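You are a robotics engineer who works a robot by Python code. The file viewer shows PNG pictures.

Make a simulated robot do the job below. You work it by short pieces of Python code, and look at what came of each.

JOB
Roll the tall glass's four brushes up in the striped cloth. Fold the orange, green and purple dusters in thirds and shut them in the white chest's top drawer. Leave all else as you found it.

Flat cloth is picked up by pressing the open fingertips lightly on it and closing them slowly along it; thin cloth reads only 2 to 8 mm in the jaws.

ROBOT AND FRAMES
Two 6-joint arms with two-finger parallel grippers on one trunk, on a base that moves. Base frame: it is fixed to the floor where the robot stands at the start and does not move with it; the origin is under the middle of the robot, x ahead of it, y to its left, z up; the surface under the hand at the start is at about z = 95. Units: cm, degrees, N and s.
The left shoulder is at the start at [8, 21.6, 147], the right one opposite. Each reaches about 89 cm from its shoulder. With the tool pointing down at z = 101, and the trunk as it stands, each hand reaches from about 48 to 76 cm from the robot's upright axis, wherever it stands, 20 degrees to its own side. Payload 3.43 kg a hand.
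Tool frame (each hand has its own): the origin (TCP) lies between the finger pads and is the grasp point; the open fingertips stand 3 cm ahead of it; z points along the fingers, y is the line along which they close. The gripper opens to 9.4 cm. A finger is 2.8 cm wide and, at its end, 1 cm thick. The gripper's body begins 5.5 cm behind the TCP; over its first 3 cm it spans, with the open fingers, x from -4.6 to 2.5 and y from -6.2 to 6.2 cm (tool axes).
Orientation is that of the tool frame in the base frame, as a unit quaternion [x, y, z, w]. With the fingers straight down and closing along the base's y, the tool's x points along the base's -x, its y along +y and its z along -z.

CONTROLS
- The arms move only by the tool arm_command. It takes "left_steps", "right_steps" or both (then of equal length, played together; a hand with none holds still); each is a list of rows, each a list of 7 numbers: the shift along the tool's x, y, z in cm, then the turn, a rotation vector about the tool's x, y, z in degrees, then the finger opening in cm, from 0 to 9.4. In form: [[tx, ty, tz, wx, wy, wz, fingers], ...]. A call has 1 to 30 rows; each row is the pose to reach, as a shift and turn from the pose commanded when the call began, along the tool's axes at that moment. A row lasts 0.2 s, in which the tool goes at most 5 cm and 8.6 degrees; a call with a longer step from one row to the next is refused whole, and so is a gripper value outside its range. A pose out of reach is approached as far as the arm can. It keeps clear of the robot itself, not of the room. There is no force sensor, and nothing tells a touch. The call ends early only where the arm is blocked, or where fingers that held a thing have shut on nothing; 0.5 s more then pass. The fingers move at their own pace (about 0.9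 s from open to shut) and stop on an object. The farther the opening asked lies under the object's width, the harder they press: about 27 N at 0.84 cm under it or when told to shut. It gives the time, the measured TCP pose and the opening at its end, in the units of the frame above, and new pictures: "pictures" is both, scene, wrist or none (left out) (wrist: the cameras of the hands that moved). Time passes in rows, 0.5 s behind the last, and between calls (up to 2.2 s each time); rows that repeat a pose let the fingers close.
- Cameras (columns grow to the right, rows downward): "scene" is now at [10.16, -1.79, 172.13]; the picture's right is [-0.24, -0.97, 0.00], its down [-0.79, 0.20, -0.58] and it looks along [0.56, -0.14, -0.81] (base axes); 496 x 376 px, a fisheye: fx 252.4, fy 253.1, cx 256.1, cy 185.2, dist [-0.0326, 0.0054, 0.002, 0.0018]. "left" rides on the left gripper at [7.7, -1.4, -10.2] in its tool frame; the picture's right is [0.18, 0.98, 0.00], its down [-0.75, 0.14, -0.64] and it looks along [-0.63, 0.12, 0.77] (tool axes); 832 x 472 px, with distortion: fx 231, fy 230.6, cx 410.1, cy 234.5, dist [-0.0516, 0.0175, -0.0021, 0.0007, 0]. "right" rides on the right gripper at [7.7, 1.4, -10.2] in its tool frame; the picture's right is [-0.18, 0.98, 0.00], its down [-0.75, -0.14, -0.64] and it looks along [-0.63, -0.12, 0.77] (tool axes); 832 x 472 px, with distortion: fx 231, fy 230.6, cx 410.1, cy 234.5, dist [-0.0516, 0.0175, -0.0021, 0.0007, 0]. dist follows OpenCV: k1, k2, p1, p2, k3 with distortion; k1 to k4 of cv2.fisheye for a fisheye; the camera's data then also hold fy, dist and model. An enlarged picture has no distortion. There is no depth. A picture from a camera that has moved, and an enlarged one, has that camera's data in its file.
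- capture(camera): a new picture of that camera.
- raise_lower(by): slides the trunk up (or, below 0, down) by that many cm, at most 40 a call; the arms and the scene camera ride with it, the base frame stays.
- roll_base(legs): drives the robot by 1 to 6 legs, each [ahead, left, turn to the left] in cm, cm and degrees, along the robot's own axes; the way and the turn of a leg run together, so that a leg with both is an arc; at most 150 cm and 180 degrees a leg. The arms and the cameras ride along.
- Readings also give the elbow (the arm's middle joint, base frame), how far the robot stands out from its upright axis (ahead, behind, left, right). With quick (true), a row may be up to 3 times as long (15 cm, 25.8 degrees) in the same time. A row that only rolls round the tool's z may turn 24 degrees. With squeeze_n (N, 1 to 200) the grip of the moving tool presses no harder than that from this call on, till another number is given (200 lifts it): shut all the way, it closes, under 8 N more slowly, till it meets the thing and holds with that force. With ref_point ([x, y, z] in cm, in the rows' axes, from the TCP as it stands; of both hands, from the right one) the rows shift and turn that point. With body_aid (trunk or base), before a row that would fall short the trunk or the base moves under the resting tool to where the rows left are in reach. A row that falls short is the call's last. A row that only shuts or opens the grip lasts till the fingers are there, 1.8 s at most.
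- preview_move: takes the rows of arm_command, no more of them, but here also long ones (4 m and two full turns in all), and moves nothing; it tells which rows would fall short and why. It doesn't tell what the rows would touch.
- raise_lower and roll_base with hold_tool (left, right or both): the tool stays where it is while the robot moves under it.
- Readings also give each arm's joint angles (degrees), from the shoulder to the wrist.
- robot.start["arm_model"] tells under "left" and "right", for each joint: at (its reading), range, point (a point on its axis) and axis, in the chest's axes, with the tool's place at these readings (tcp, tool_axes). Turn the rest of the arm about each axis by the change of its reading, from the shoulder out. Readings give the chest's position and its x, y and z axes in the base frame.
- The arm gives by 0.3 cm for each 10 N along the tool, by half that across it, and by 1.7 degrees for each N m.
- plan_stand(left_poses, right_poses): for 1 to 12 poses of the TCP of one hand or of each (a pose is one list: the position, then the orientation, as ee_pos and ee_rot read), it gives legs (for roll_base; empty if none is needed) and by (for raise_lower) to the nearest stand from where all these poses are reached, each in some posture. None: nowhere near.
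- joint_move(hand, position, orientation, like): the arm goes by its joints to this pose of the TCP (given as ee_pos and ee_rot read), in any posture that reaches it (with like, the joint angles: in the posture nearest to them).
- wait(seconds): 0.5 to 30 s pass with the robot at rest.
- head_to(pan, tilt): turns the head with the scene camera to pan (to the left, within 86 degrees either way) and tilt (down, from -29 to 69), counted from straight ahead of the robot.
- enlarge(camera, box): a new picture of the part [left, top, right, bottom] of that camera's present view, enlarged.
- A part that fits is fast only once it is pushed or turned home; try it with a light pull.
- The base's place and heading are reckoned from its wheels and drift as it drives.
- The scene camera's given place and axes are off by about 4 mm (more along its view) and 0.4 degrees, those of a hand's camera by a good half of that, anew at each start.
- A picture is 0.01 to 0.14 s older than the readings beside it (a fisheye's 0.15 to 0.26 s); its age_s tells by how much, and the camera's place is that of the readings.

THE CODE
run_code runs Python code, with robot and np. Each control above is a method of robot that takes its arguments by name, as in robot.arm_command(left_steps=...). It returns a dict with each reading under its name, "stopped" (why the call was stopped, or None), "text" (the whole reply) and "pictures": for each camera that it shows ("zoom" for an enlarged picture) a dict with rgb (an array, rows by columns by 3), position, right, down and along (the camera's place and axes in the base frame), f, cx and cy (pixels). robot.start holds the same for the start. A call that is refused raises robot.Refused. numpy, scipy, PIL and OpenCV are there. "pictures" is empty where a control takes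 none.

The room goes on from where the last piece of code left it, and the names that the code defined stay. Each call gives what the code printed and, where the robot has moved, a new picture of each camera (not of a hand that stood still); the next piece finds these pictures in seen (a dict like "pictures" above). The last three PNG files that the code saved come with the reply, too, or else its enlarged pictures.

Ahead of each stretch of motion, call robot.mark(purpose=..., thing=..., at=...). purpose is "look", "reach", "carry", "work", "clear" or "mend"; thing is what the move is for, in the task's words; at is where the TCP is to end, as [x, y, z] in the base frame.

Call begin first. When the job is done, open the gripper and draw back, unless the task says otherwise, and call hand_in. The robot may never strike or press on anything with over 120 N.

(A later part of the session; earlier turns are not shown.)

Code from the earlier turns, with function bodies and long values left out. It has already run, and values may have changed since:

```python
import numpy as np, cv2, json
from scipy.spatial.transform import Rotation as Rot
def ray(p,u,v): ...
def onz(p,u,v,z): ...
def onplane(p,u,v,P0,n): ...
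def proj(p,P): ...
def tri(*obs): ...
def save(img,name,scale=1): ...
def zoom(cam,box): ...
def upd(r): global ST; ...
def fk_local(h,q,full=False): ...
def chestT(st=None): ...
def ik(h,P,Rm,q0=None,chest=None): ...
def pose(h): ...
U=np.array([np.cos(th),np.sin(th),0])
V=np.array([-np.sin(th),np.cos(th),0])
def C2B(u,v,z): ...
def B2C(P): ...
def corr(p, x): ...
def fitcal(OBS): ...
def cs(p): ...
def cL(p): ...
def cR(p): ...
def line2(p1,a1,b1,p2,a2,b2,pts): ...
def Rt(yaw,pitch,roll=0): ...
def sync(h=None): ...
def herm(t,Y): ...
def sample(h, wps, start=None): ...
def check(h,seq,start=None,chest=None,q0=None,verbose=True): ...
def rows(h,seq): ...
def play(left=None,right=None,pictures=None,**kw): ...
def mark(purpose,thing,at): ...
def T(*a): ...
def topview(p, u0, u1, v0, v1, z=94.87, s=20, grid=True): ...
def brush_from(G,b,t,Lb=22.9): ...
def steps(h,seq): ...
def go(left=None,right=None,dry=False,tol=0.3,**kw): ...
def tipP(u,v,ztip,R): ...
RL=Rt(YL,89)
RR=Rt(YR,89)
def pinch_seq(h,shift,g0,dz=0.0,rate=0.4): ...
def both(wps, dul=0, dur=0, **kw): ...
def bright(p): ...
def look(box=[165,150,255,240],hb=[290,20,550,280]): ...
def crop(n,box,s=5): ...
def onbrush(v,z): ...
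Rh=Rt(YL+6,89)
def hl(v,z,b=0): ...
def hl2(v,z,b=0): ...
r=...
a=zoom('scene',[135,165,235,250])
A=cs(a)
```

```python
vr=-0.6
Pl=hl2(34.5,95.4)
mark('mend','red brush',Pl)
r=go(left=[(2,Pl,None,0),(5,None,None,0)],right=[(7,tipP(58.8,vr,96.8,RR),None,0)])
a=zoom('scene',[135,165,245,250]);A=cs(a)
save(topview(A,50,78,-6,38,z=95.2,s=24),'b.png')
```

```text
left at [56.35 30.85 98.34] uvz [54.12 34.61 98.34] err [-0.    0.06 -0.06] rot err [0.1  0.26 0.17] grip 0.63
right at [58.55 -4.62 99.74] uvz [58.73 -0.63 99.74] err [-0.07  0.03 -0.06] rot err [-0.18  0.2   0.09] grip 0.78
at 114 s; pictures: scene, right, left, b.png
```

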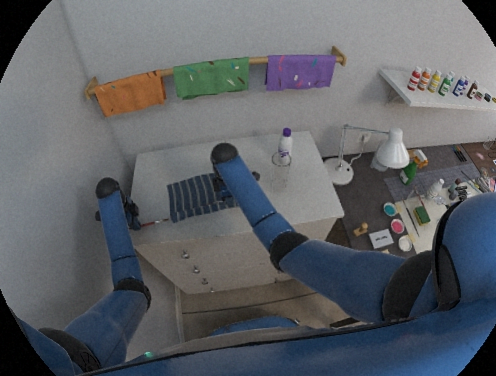

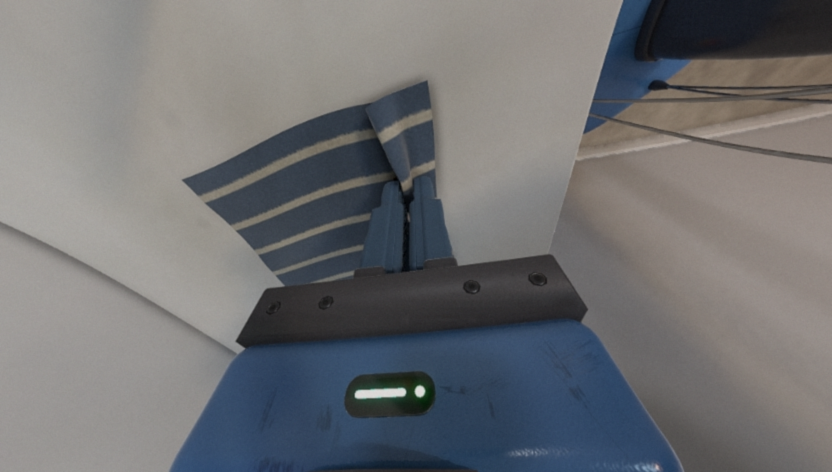

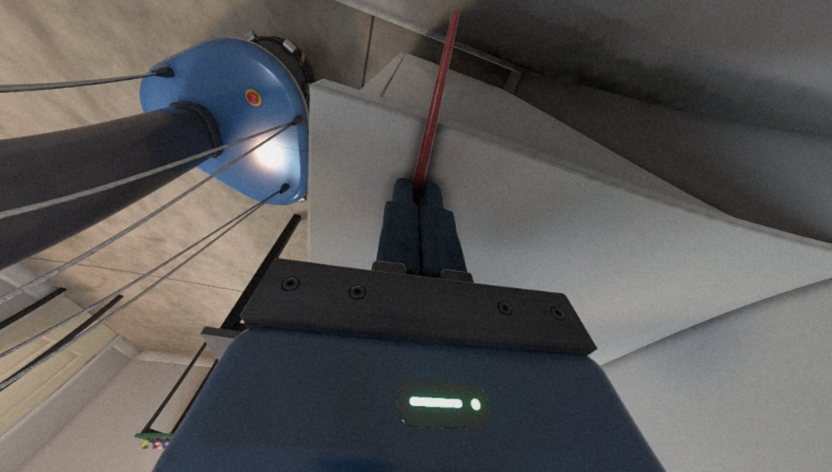

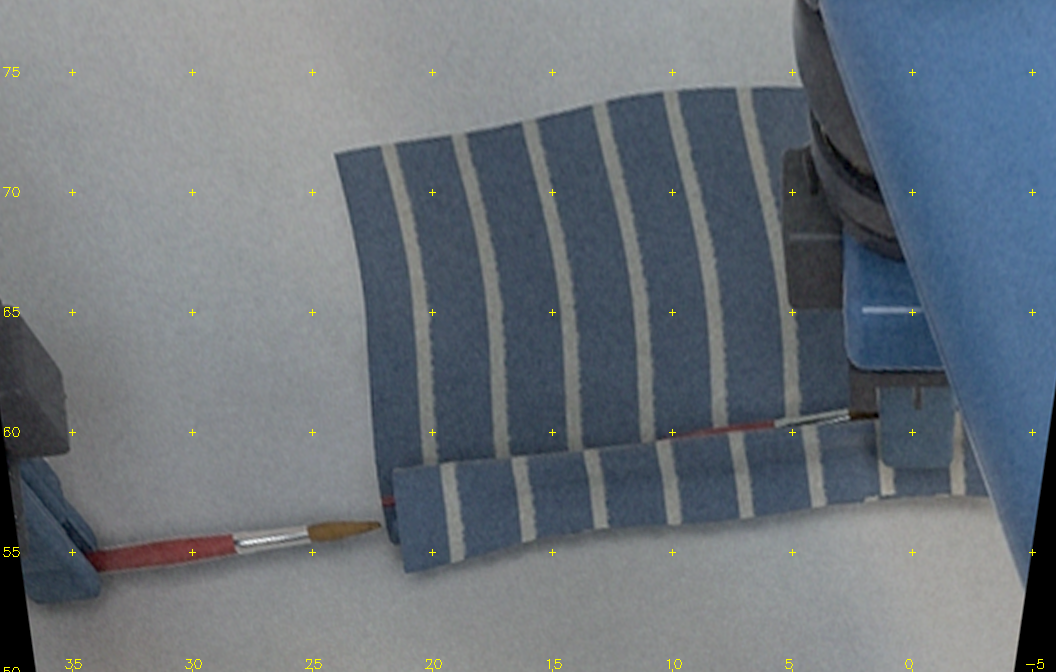

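```python
vr=2.0
mark('mend','red brush',tipP(62,29,99,Rh))
wl=[(4,hl2(34.3,98.3),None,0),(8,tipP(61,31,99,Rh),None,0),(6,None,None,0)]
wr=[(3,None,None,0),(8,tipP(58.9,2.3,96.6,RR),None,0),(2,None,None,2.0),(5,tipP(59.2,0.5,101.5,RR),None,2.0)]
r=go(left=wl,right=wr)
a=zoom('scene',[140,150,255,245]);A=cs(a)
save(topview(A,50,78,-8,34,z=95.2,s=24),'b.png')
```

```text
left at [ 62.99  26.88 101.95] uvz [ 61.02  31.1  101.95] err [ 0.02  0.05 -0.05] rot err [0.1  0.26 0.17] grip 0.67
right at [ 59.1   -3.53 104.5 ] uvz [ 59.2   0.5 104.5] err [0.01 0.05 0.  ] rot err [-0.18  0.2   0.09] grip 1.96
at 119 s; pictures: scene, right, left, b.png
```

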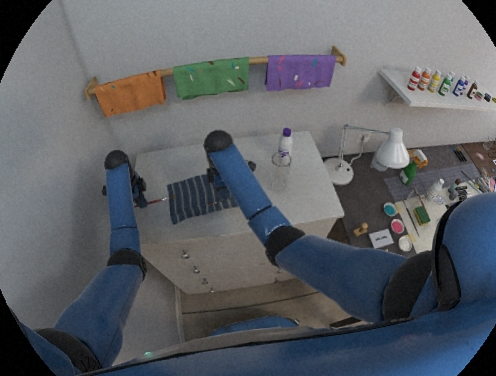

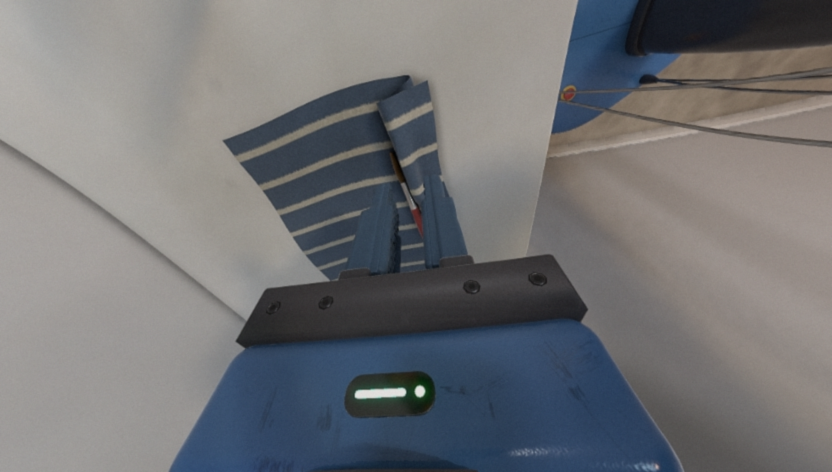

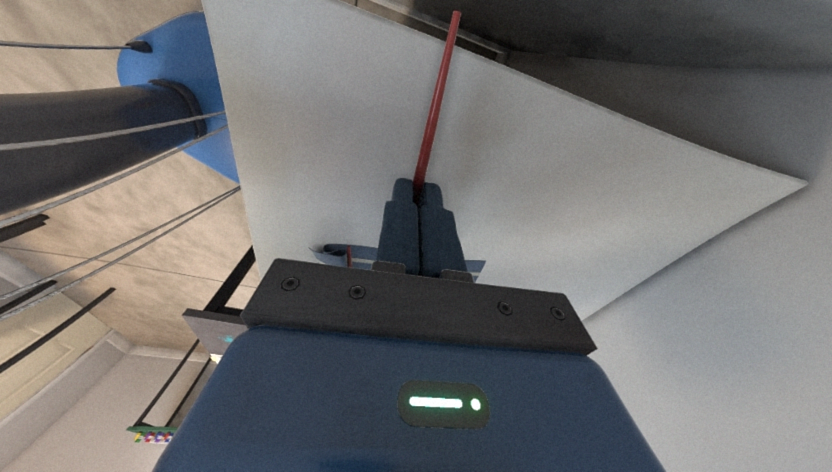

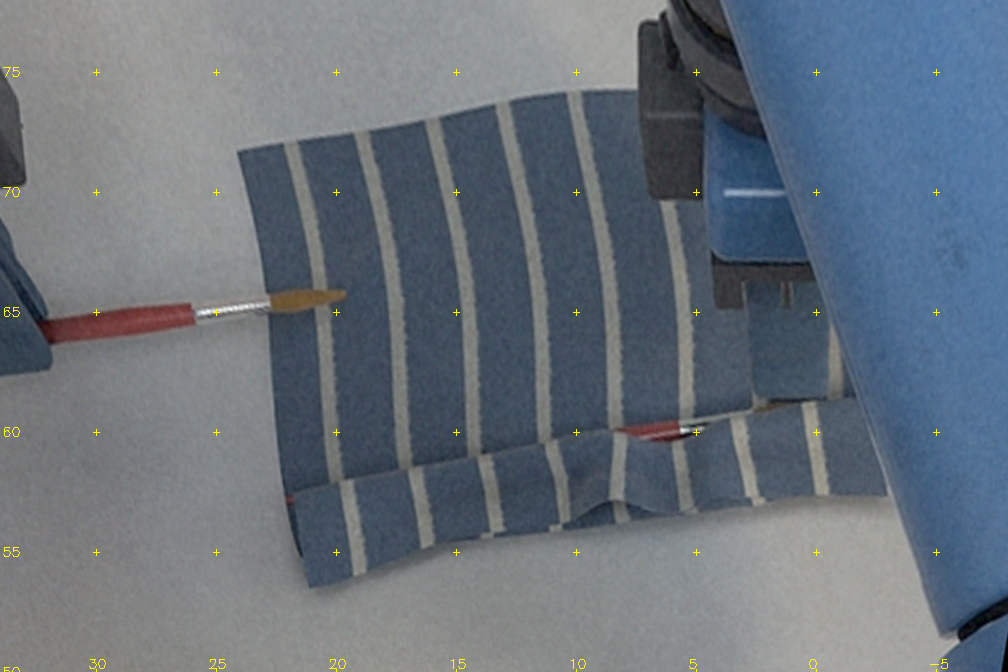

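```python
def RotV(t,psi=0):
    Rz=Rot.from_rotvec([0,0,np.radians(psi)]).as_matrix();return Rz@Rot.from_rotvec(V*np.radians(t)).as_matrix()
Rl2=RotV(0,9.5)@RL
Pl=tipP(60.2,11.0,96.9,Rl2)
Rr2=RotV(-35,6)@RR
mark('carry','red brush',Pl)
wl=[(3,None,None,0),(9,tipP(60.6,12.5,99,Rl2),Rl2,0),(4,Pl,None,0),(1,None,None,1.3),(2,None,None,1.3)]
wr=[(10,tipP(52,-2,100,Rr2),Rr2,2.2),(9,None,None,2.2)]
go(left=wl,right=wr,dry=True)
r=go(left=wl,right=wr)
_=look(box=[155,150,255,245])
```

```text
left n 19 step 2.9 cm 0.6 deg, ik err 0.00, joint step 4 
   qmin [ -15.   33.    0.   67.    1. -104.  -94.] qmax [   6.   34.    0.   71.    1. -100.  -69.] end [ -15.   33.    0.   67.    1. -100.  -69.] 
   elbow end [ 30.  16. 119.] min z elbow/wrist 118.0 120.0
right n 19 step 1.4 cm 5.3 deg, ik err 0.00, joint step 6 
   qmin [ -27.   -1.    0.   77.  -13. -108.  -69.] qmax [-19.  32.   0. 113.   1. -80. -67.] end [-27.  -1.   0. 113. -13. -80. -67.] 
   elbow end [ 11. -20. 111.] min z elbow/wrist 111.0 119.0
left at [60.81  6.94 99.87] uvz [60.2  11.06 99.87] err [ 0.01  0.01 -0.03] rot err [-0.05 -0.2   0.08] grip 1.33
right at [ 50.02  -5.58 102.45] uvz [ 50.28  -2.16 102.45] err [-0.01  0.07 -0.01] rot err [-0.19  0.08  0.16] grip 2.26
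at 123 s; pictures: scene, right, left, a.png, b.png, c.png
```

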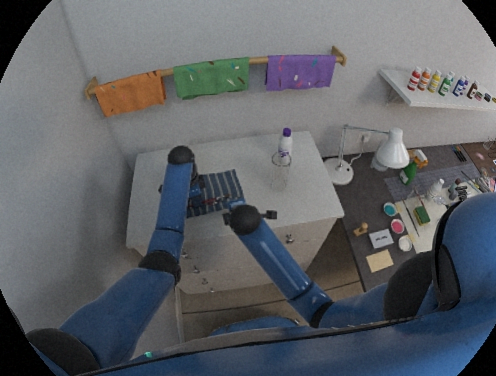

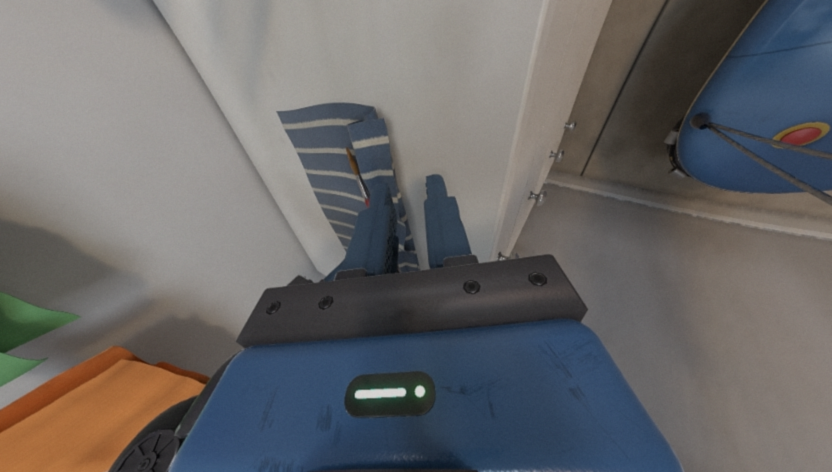

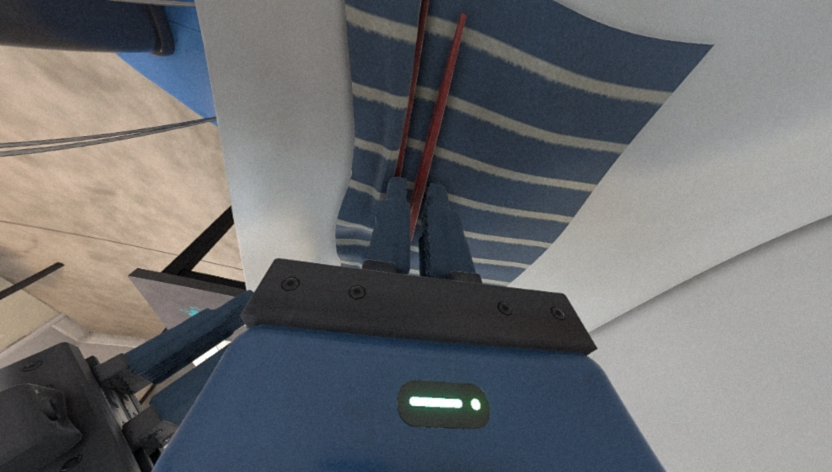

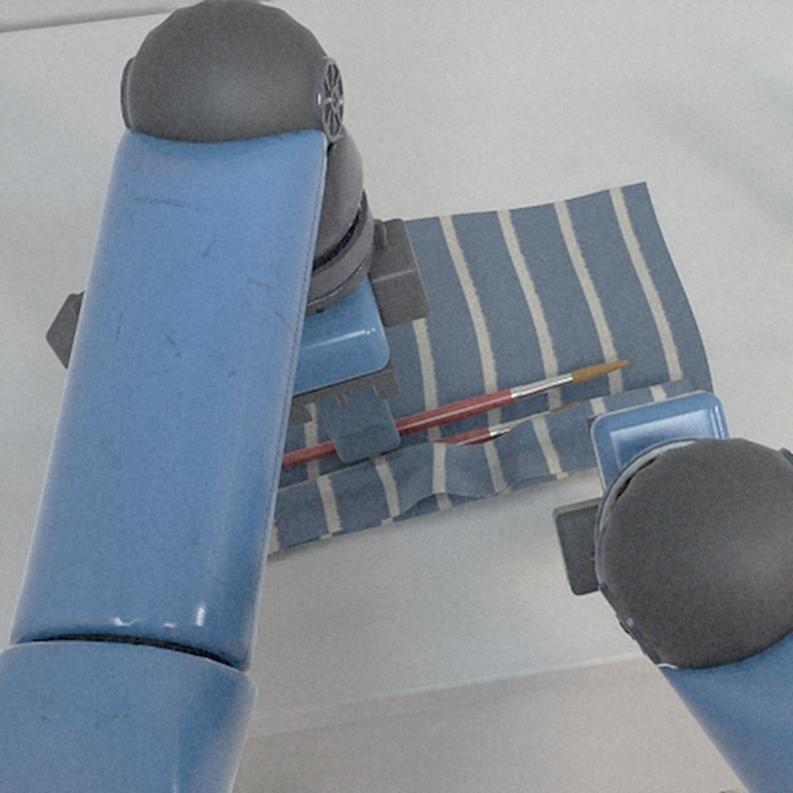

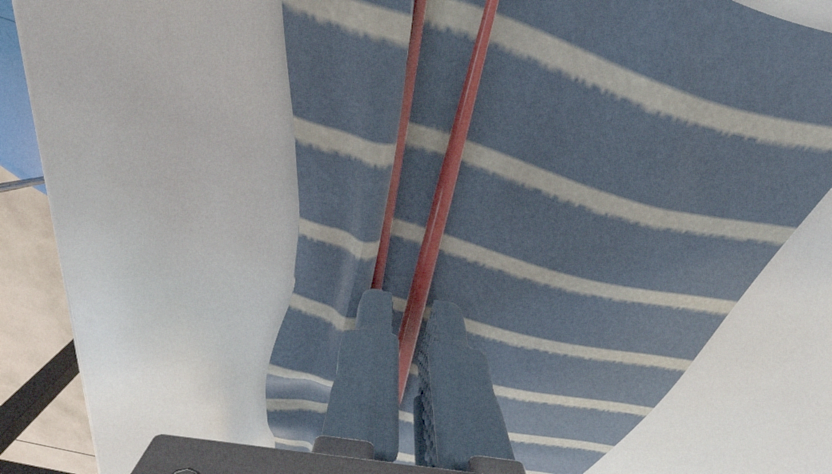

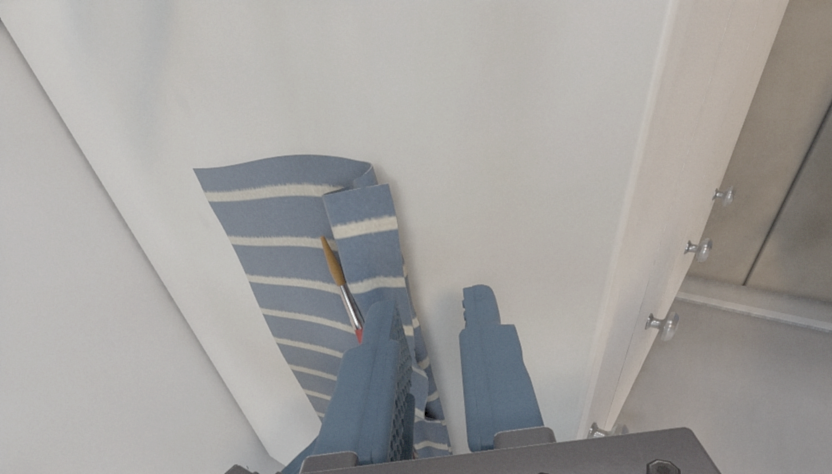

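```python
A,Bc,Cr=cs(_[0]),cL(_[1]),cR(_[2])
print('tip',T((A,628/1.6,362/1.6),(Cr,322,237)))
print('red2',[B2C(onz(A,q[0]/1.6,q[1]/1.6,95.35)) for q in [(628,362),(511,395),(405,425),(285,460)]])
print('red1',[B2C(onz(A,q[0]/1.6,q[1]/1.6,95.35)) for q in [(560,409),(490,434),(440,444)]])
Lp=cL(seen['left']) if 'left' in seen else None
a2=zoom('scene',[190,185,235,225]);save(bright(a2),'a.png',2)
b2=zoom('left',[310,170,410,280]);save(bright(b2),'b.png')
c2=zoom('right',[370,180,460,280]);save(bright(c2),'c.png')
```

```text
tip (array([63.06, -1.5 , 95.28]), [0.04, 0.04])
red2 [array([63.05, -1.52, 95.35]), array([62.07,  4.44, 95.35]), array([61.19,  9.72, 95.35]), array([60.16, 15.55, 95.35])]
red1 [array([60.83,  2.12, 95.35]), array([59.96,  5.64, 95.35]), array([59.8 ,  8.09, 95.35])]
at 123 s; pictures: a.png, b.png, c.png
```

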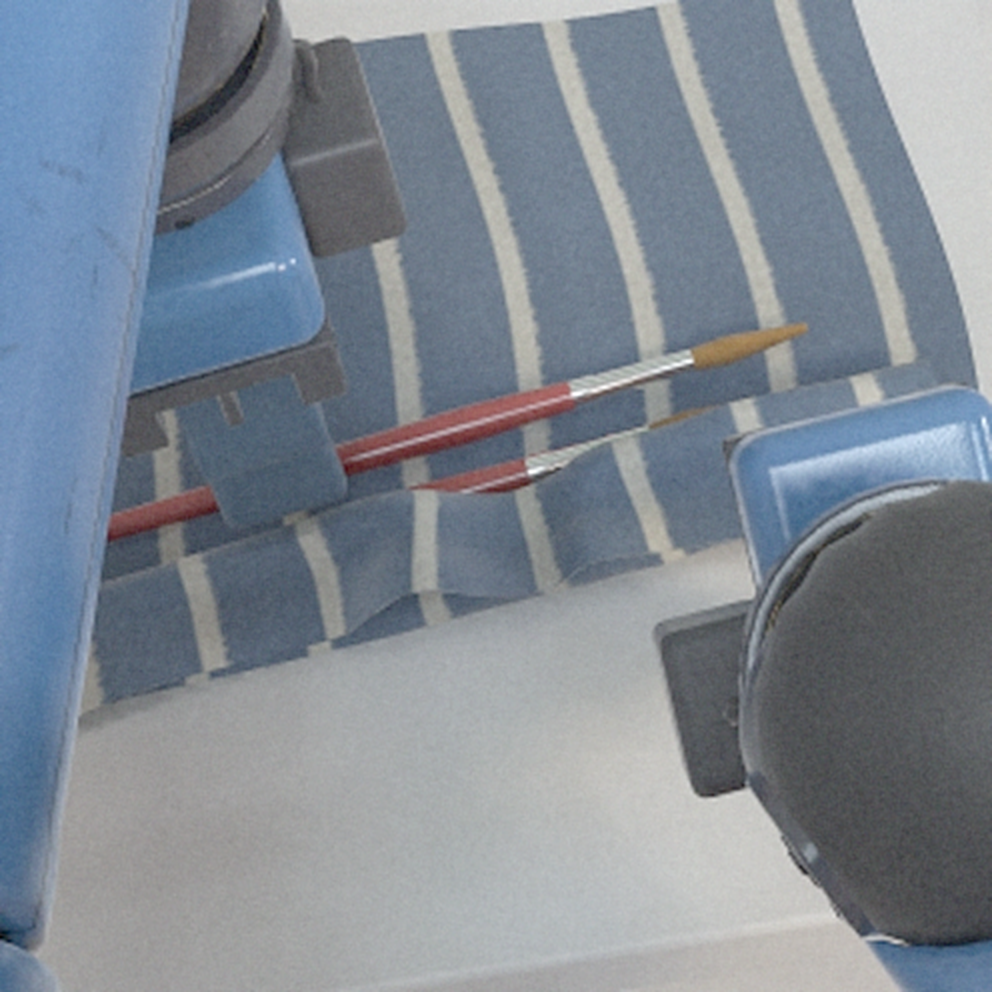

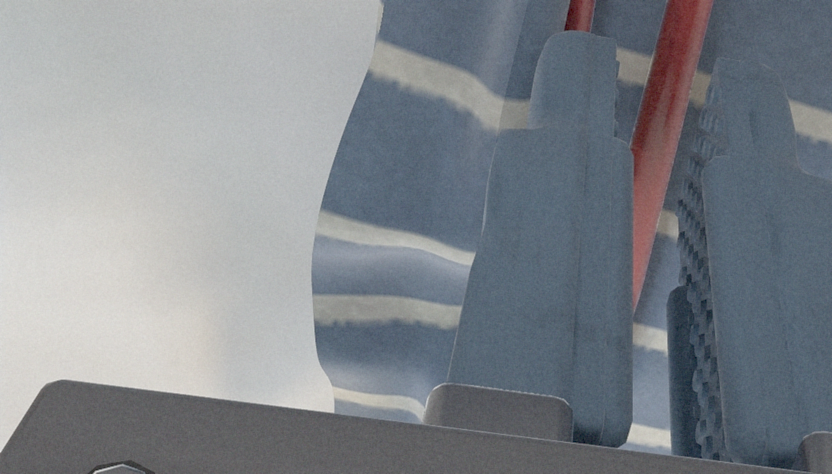

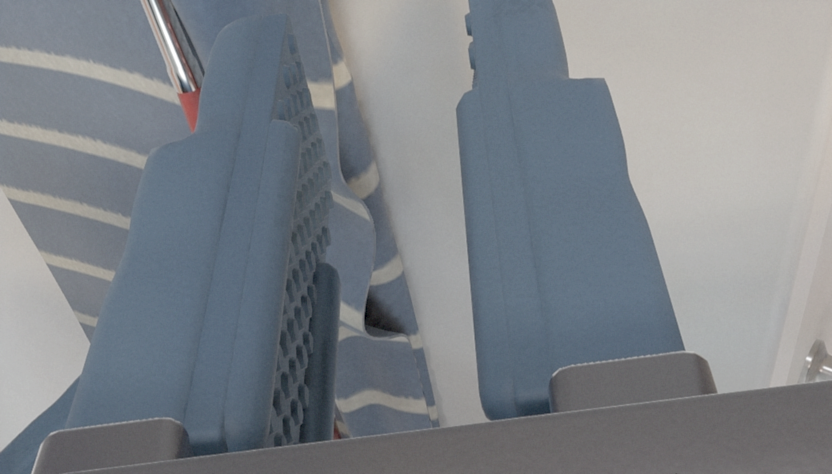

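```python
A2,B2,C2=cs(a2),cL(b2),cR(c2)
def S(x,y): return (A2,x/2,y/2)
print('arch',T(S(426,592),(B2,319,222)),T(S(426,592),(C2,364,330)))
print('right of arch',T(S(549,590),(B2,313,310)),T(S(549,590),(C2,370,213)))
print('stripe3',T(S(662,552),(B2,333,398)),T(S(662,552),(C2,333,93)))
print('left of arch',T(S(335,642),(B2,372,57)),T(S(335,642),(C2,415,341)))
print('crease',T(S(437,622),(C2,401,266)),T(S(675,558),(C2,350,74)))
print('right corner',T((A,689/1.6,380/1.6),(Cr,323,194)))
```

```text
arch (array([55.92,  7.89, 97.38]), [0.19, 0.19]) (array([55.73,  8.  , 97.3 ]), [0.05, 0.05])
right of arch (array([56.01,  5.13, 96.59]), [0.23, 0.23]) (array([55.95,  5.27, 96.23]), [0.04, 0.04])
stripe3 (array([56.75,  2.47, 96.3 ]), [0.19, 0.19]) (array([56.82,  2.57, 95.81]), [0.01, 0.01])
left of arch (array([55.98, 10.19, 95.78]), [0.29, 0.29]) (array([55.88, 10.43, 95.33]), [0.09, 0.09])
crease (array([56.2 ,  8.06, 95.08]), [0.06, 0.06]) (array([56.76,  2.32, 95.38]), [0.11, 0.11])
right corner (array([60.9 , -4.35, 96.15]), [0.02, 0.02])
at 123 s; pictures: none, as the robot has not moved
```

```python
mark('work','four brushes',tipP(61.5,9.6,95.5,Rl2))
wl=[(3,tipP(63.0,10,96.9,Rl2),None,0),(2,tipP(63.0,9.8,95.5,Rl2),None,0),(5,tipP(61.65,9.6,95.5,Rl2),None,0),(2,tipP(62.2,11,97,Rl2),None,0),(5,tipP(61.5,20.3,96.5,Rl2),None,0),(3,tipP(61.3,20.7,95.12,Rl2),None,0)]
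r=go(left=wl)
a=zoom('scene',[155,150,255,245]);save(topview(cs(a),50,78,-8,28,z=95.2,s=24),'b.png')
```

```text
left at [62.56 16.54 98.16] uvz [61.29 20.76 98.16] err [-0.    0.01  0.04] rot err [ 0.03 -0.11  0.08] grip 0.0
at 127 s; pictures: scene, left, b.png
```

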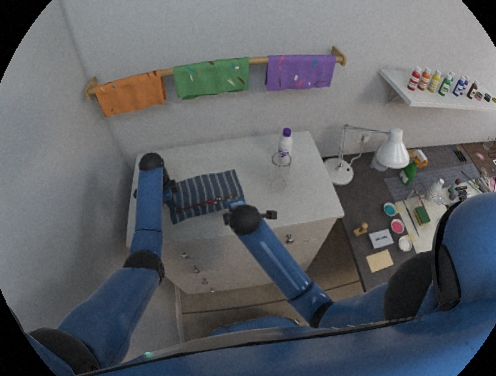

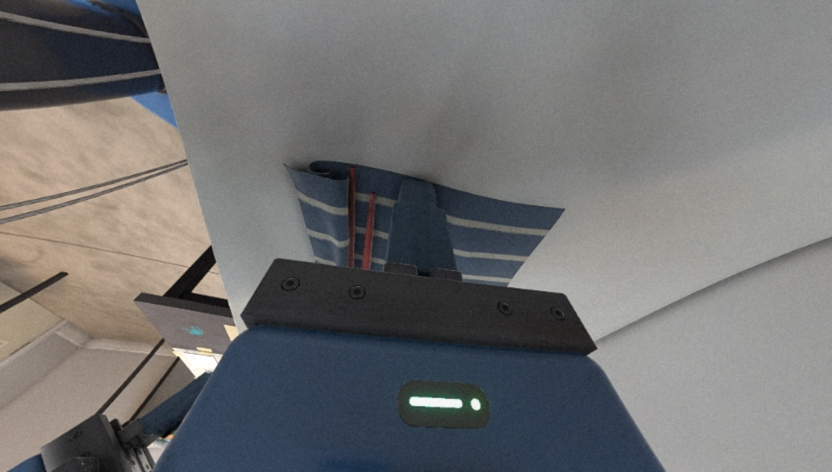

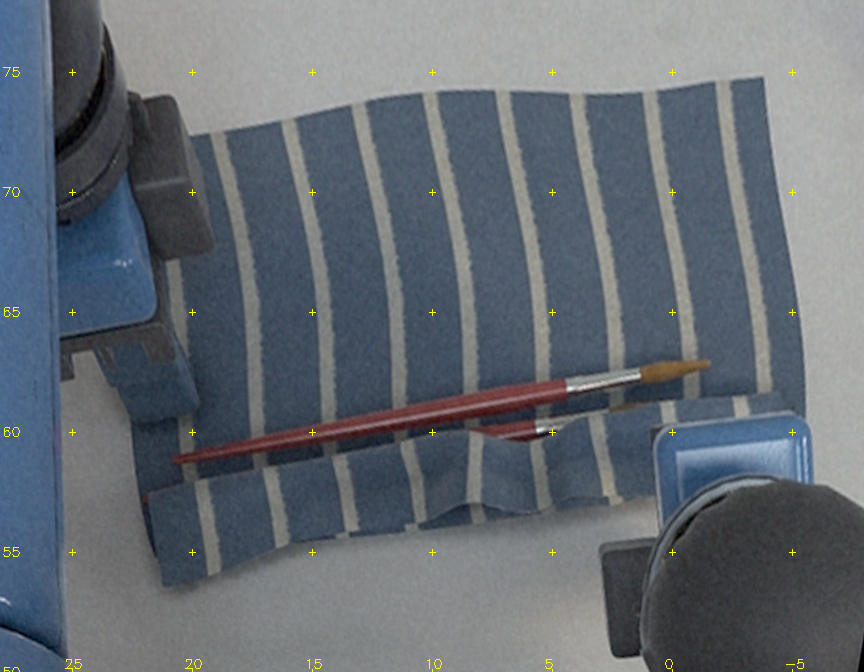

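```python
mark('work','striped cloth',tipP(61.05,22.6,95.0,Rl2))
r=go(left=[(1,tipP(61.3,20.7,95.0,Rl2),None,0),(6,tipP(61.05,22.6,95.0,Rl2),None,0),(1,None,None,0),(3,tipP(60.5,23,98.5,Rl2),None,0)])
a=zoom('scene',[155,150,255,245]);save(topview(cs(a),50,78,-8,28,z=95.2,s=24),'b.png')
```

```text
left at [ 61.87  18.93 101.48] uvz [ 60.44  23.09 101.48] err [-0.05  0.05 -0.02] rot err [-0.05 -0.2   0.08] grip 0.0
at 130 s; pictures: scene, left, b.png
```

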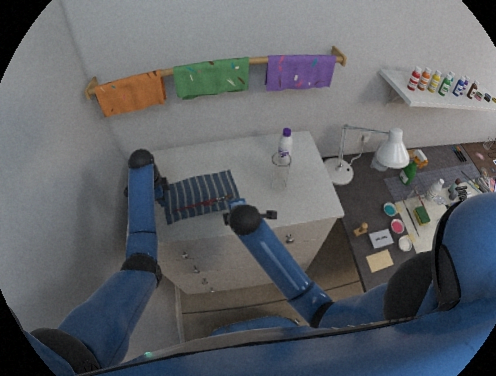

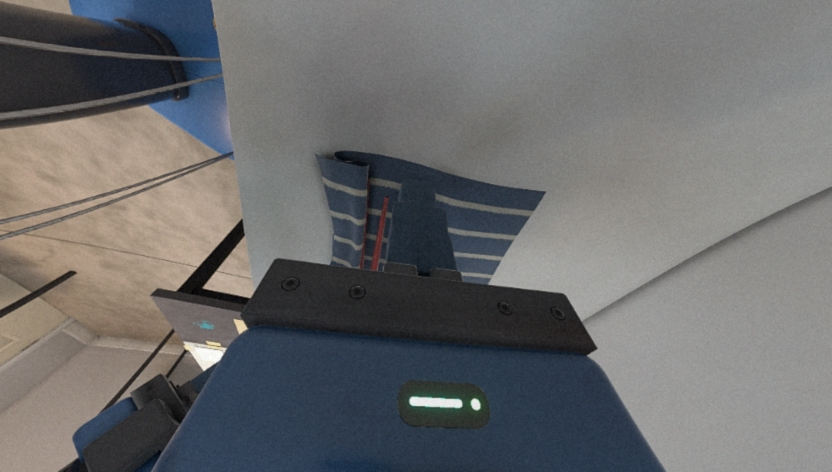

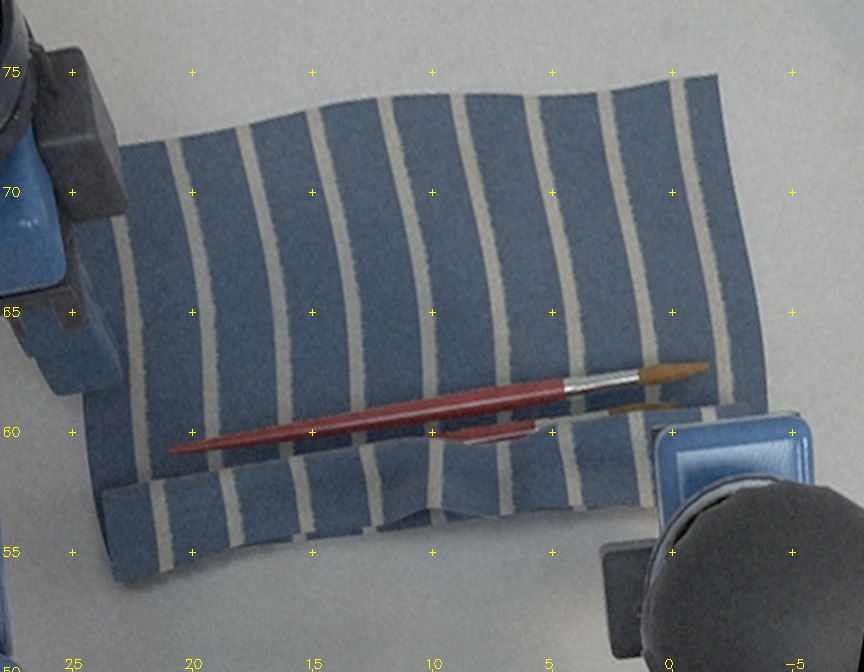

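```python
a2=zoom('scene',[183,187,228,227]);save(bright(a2),'a.png',2)
b2=zoom('left',[300,140,410,280]);save(bright(b2),'b.png')
c2=zoom('right',[370,180,460,280]);save(bright(c2),'c.png')
```

```text
at 130 s; pictures: a.png, b.png, c.png
```

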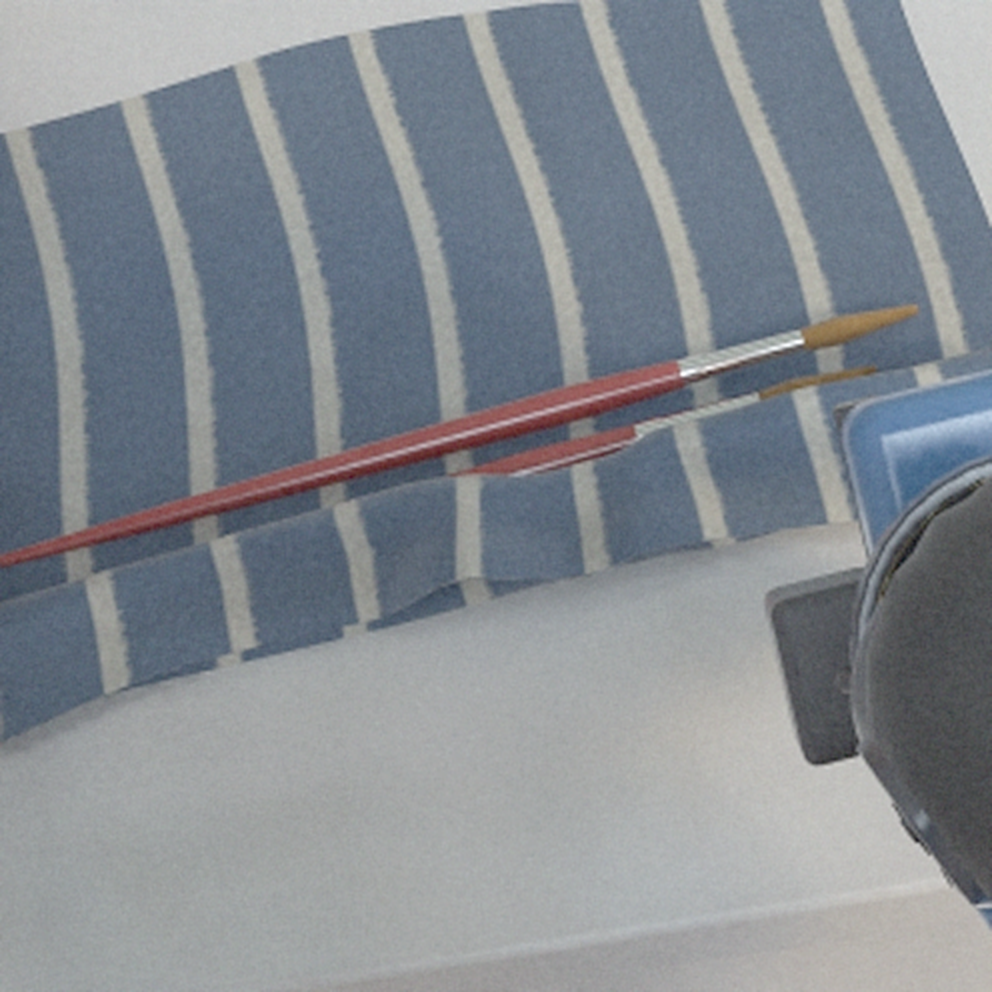

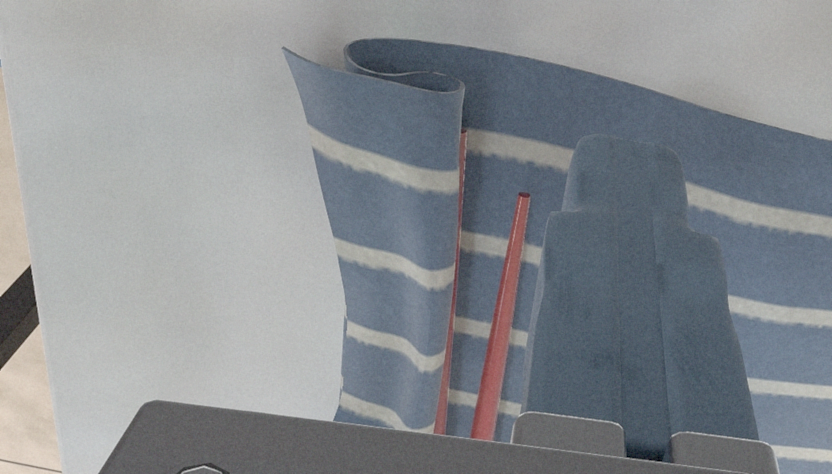

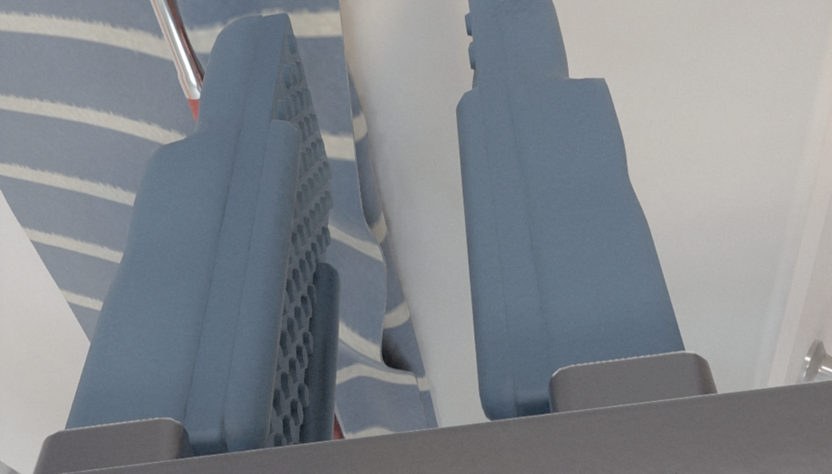

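```python
A2,B2,C2=cs(a2),cL(b2),cR(c2)
print('arch',T(S(467,577),(C2,381,355)))
print('right of arch',T(S(597,572),(C2,383,255)))
print('next right',T(S(714,540),(C2,355,150)))
print('left of arch',T(S(370,623),(C2,416,379)),T(S(370,623),(B2,338,404)))
print('left2',T(S(245,650),(B2,345,322)))
print('left3',T(S(117,691),(B2,335,250)))
print('apex',T(S(347,500),(B2,432,430)),T(S(224,537),(B2,445,362)),T(S(100,575),(B2,453,278)))
print('crease',T(S(481,601),(C2,409,315)))
print('left corner rays',[B2C(onz(B2,283,47,z)) for z in (95.5,96,96.5)],[B2C(onz(B2,345,55,z)) for z in (95.3,)])
```

```text
arch (array([55.92,  9.7 , 96.61]), [0.06, 0.06])
right of arch (array([55.93,  6.76, 95.98]), [0.04, 0.04])
next right (array([56.47,  3.98, 95.77]), [0.03, 0.03])
left of arch (array([55.98, 12.21, 95.18]), [0.0, 0.0]) (array([55.94, 12.03, 95.7 ]), [0.25, 0.25])
left2 (array([55.74, 15.02, 95.42]), [0.13, 0.13])
left3 (array([55.1 , 17.81, 95.75]), [0.27, 0.27])
apex (array([58.88, 12.43, 96.3 ]), [0.1, 0.1]) (array([58.53, 15.31, 96.18]), [0.21, 0.21]) (array([58.06, 18.19, 96.08]), [0.24, 0.24])
crease (array([56.02,  9.6 , 95.22]), [0.08, 0.08])
left corner rays [array([53.55, 22.32, 95.5 ]), array([53.68, 22.58, 96.  ]), array([53.81, 22.84, 96.5 ])] [array([54.76, 22.5 , 95.3 ])]
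at 130 s; pictures: none, as the robot has not moved
```

```python
def lowP(u,v,z,t,psi,g_,R0):
    Rx=RotV(t,psi);R=Rx@R0;n=Rx@U
    return C2B(u,v,z)+n*g_/2-3*R[:,2],R
g_=2.2
p1,R1=lowP(52.3,20.4,96.4,-55,10,g_,RL);p2,_r=lowP(53.3,20.5,95.95,-55,10,g_,RL);p3,_r=lowP(55.0,20.8,95.95,-55,10,g_,RL);p4,_r=lowP(55.9,21,96.9,-55,10,g_,RL)
mark('reach','striped cloth',p4)
wl=[(7,tipP(53.5,21,100,RotV(-35,10)@RL),RotV(-35,10)@RL,g_),(5,p1,R1,g_),(2,p2,None,g_),(3,p3,None,g_),(3,p4,None,g_)]
go(left=wl,dry=True)
r=go(left=wl)
_=look(box=[155,160,255,250],hb=[320,110,520,280])
```

```text
left n 20 step 1.8 cm 6.7 deg, ik err 0.00, joint step 9 
   qmin [ -13.  -12.    0.   75.  -21. -103.  -82.] qmax [ -3.  30.   0. 114.   1. -44. -63.] end [-11.  -7.   0. 105. -18. -45. -67.] 
   elbow end [  7.  22. 111.] min z elbow/wrist 111.0 110.0
left at [55.43 17.07 99.54] uvz [54.14 20.8  99.54] err [0.05 0.06 0.02] rot err [ 0.16  0.13 -0.1 ] grip 2.22
at 134 s; pictures: scene, left, a.png, b.png, c.png
```

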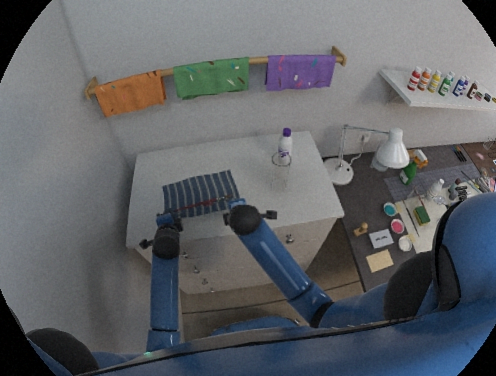

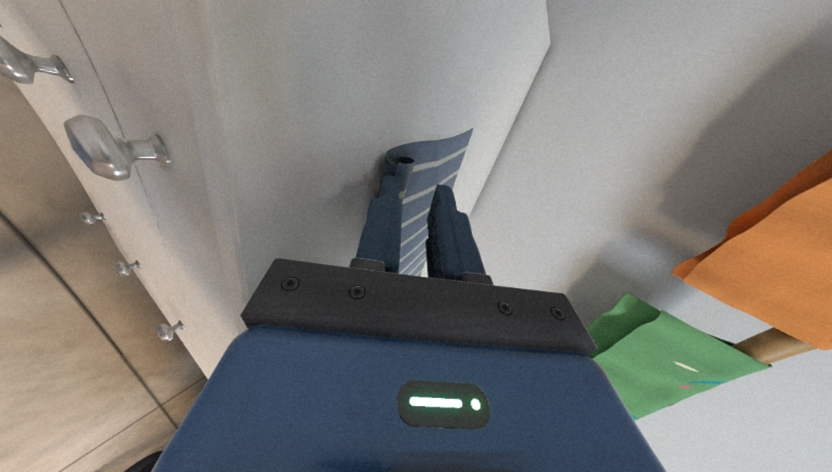

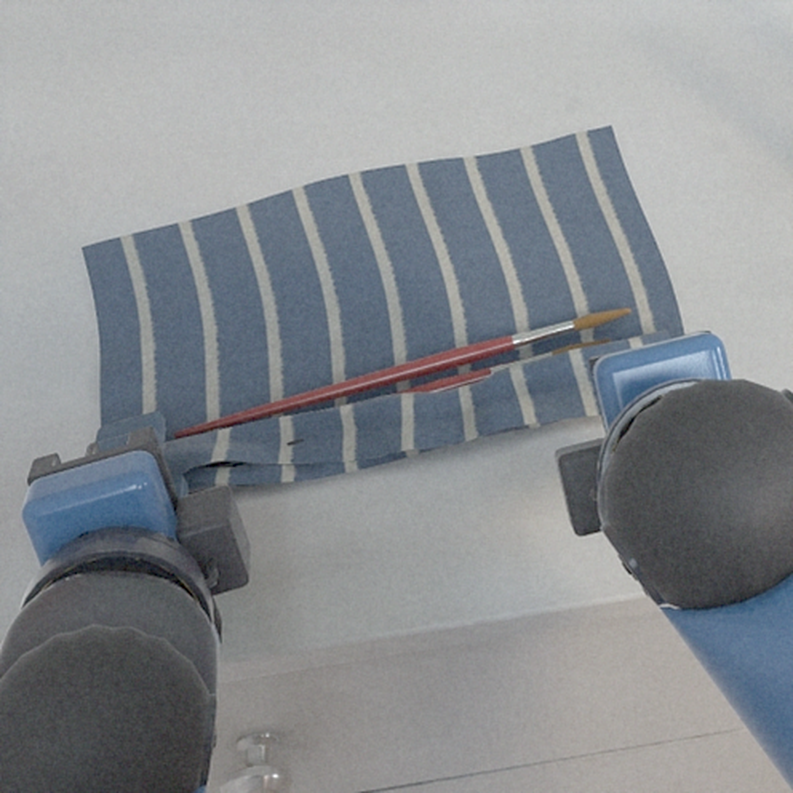

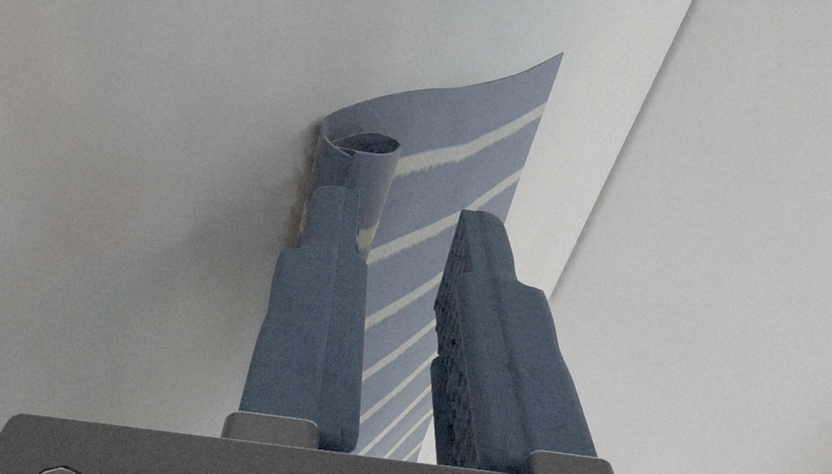

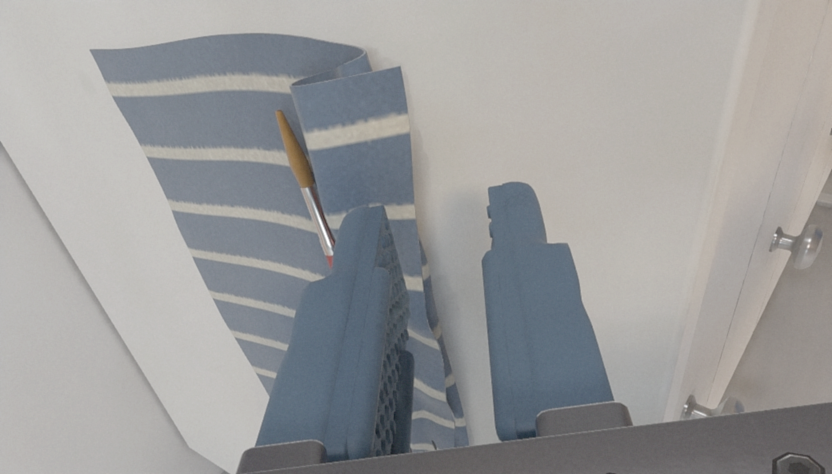

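```python
p5,_r=lowP(58.0,21.3,96.8,-55,10,g_,RL);p6,_r=lowP(60.3,21.6,96.6,-55,10,g_,RL)
mark('work','striped cloth',p6)
r=go(left=[(4,p5,None,g_),(4,p6,None,g_)])
_=look(box=[155,160,255,250],hb=[320,110,520,280])
```

```text
left at [59.77 17.33 99.16] uvz [58.45 21.36 99.16] err [-0.04  0.02 -0.06] rot err [ 0.16  0.13 -0.1 ] grip 2.22
at 136 s; pictures: scene, left, a.png, b.png, c.png
```

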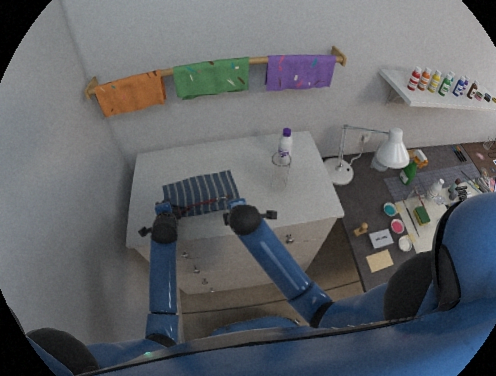

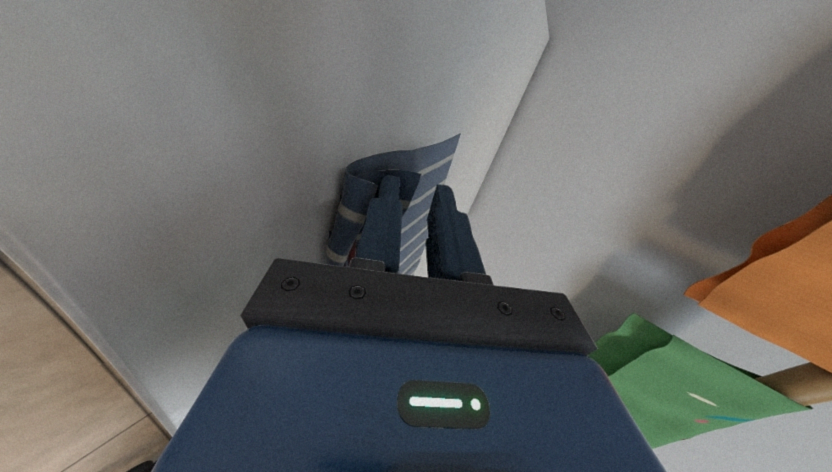

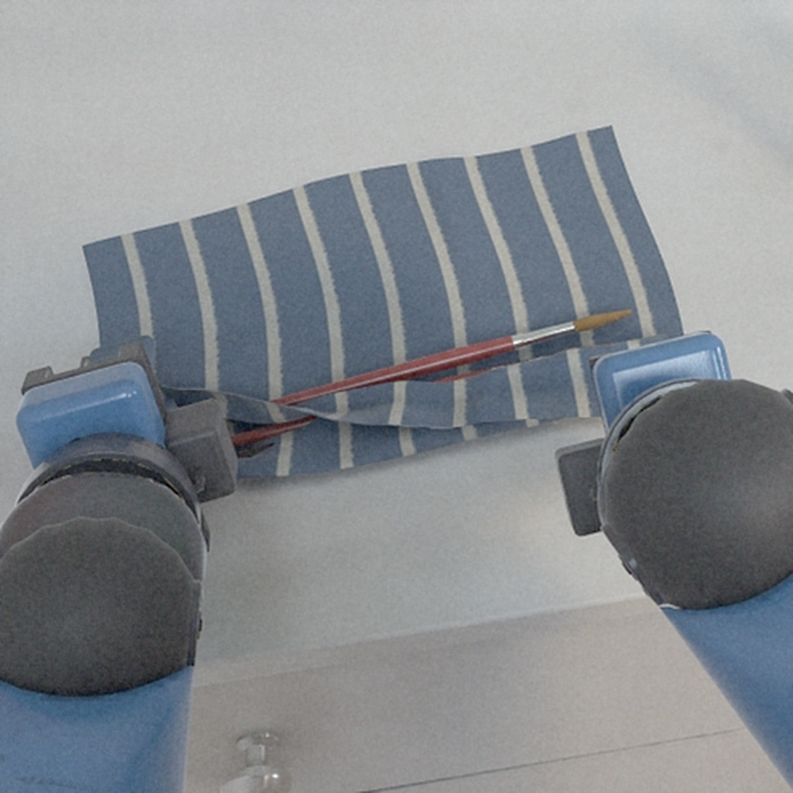

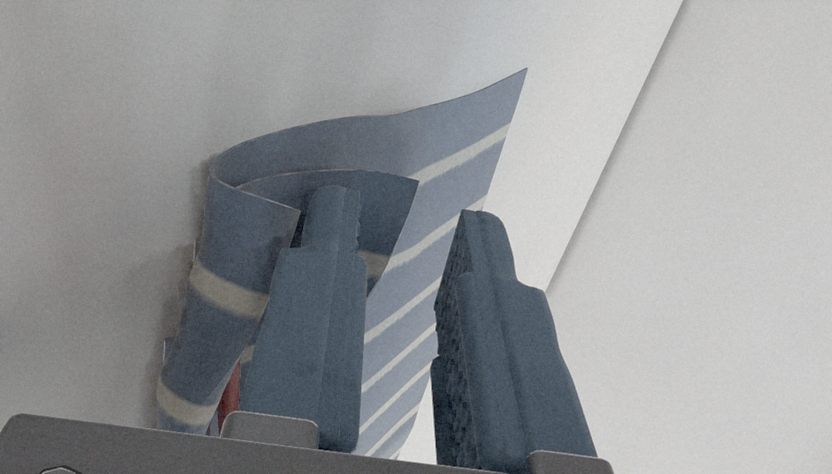

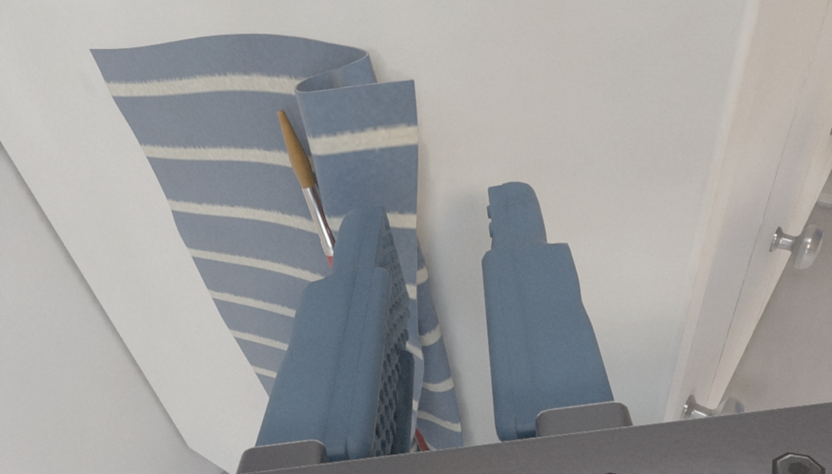

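```python
a2=zoom('scene',[180,185,235,225]);save(bright(a2),'a.png',2)
c2=zoom('right',[360,120,470,280]);save(bright(c2),'c.png')
```

```text
at 136 s; pictures: a.png, c.png
```

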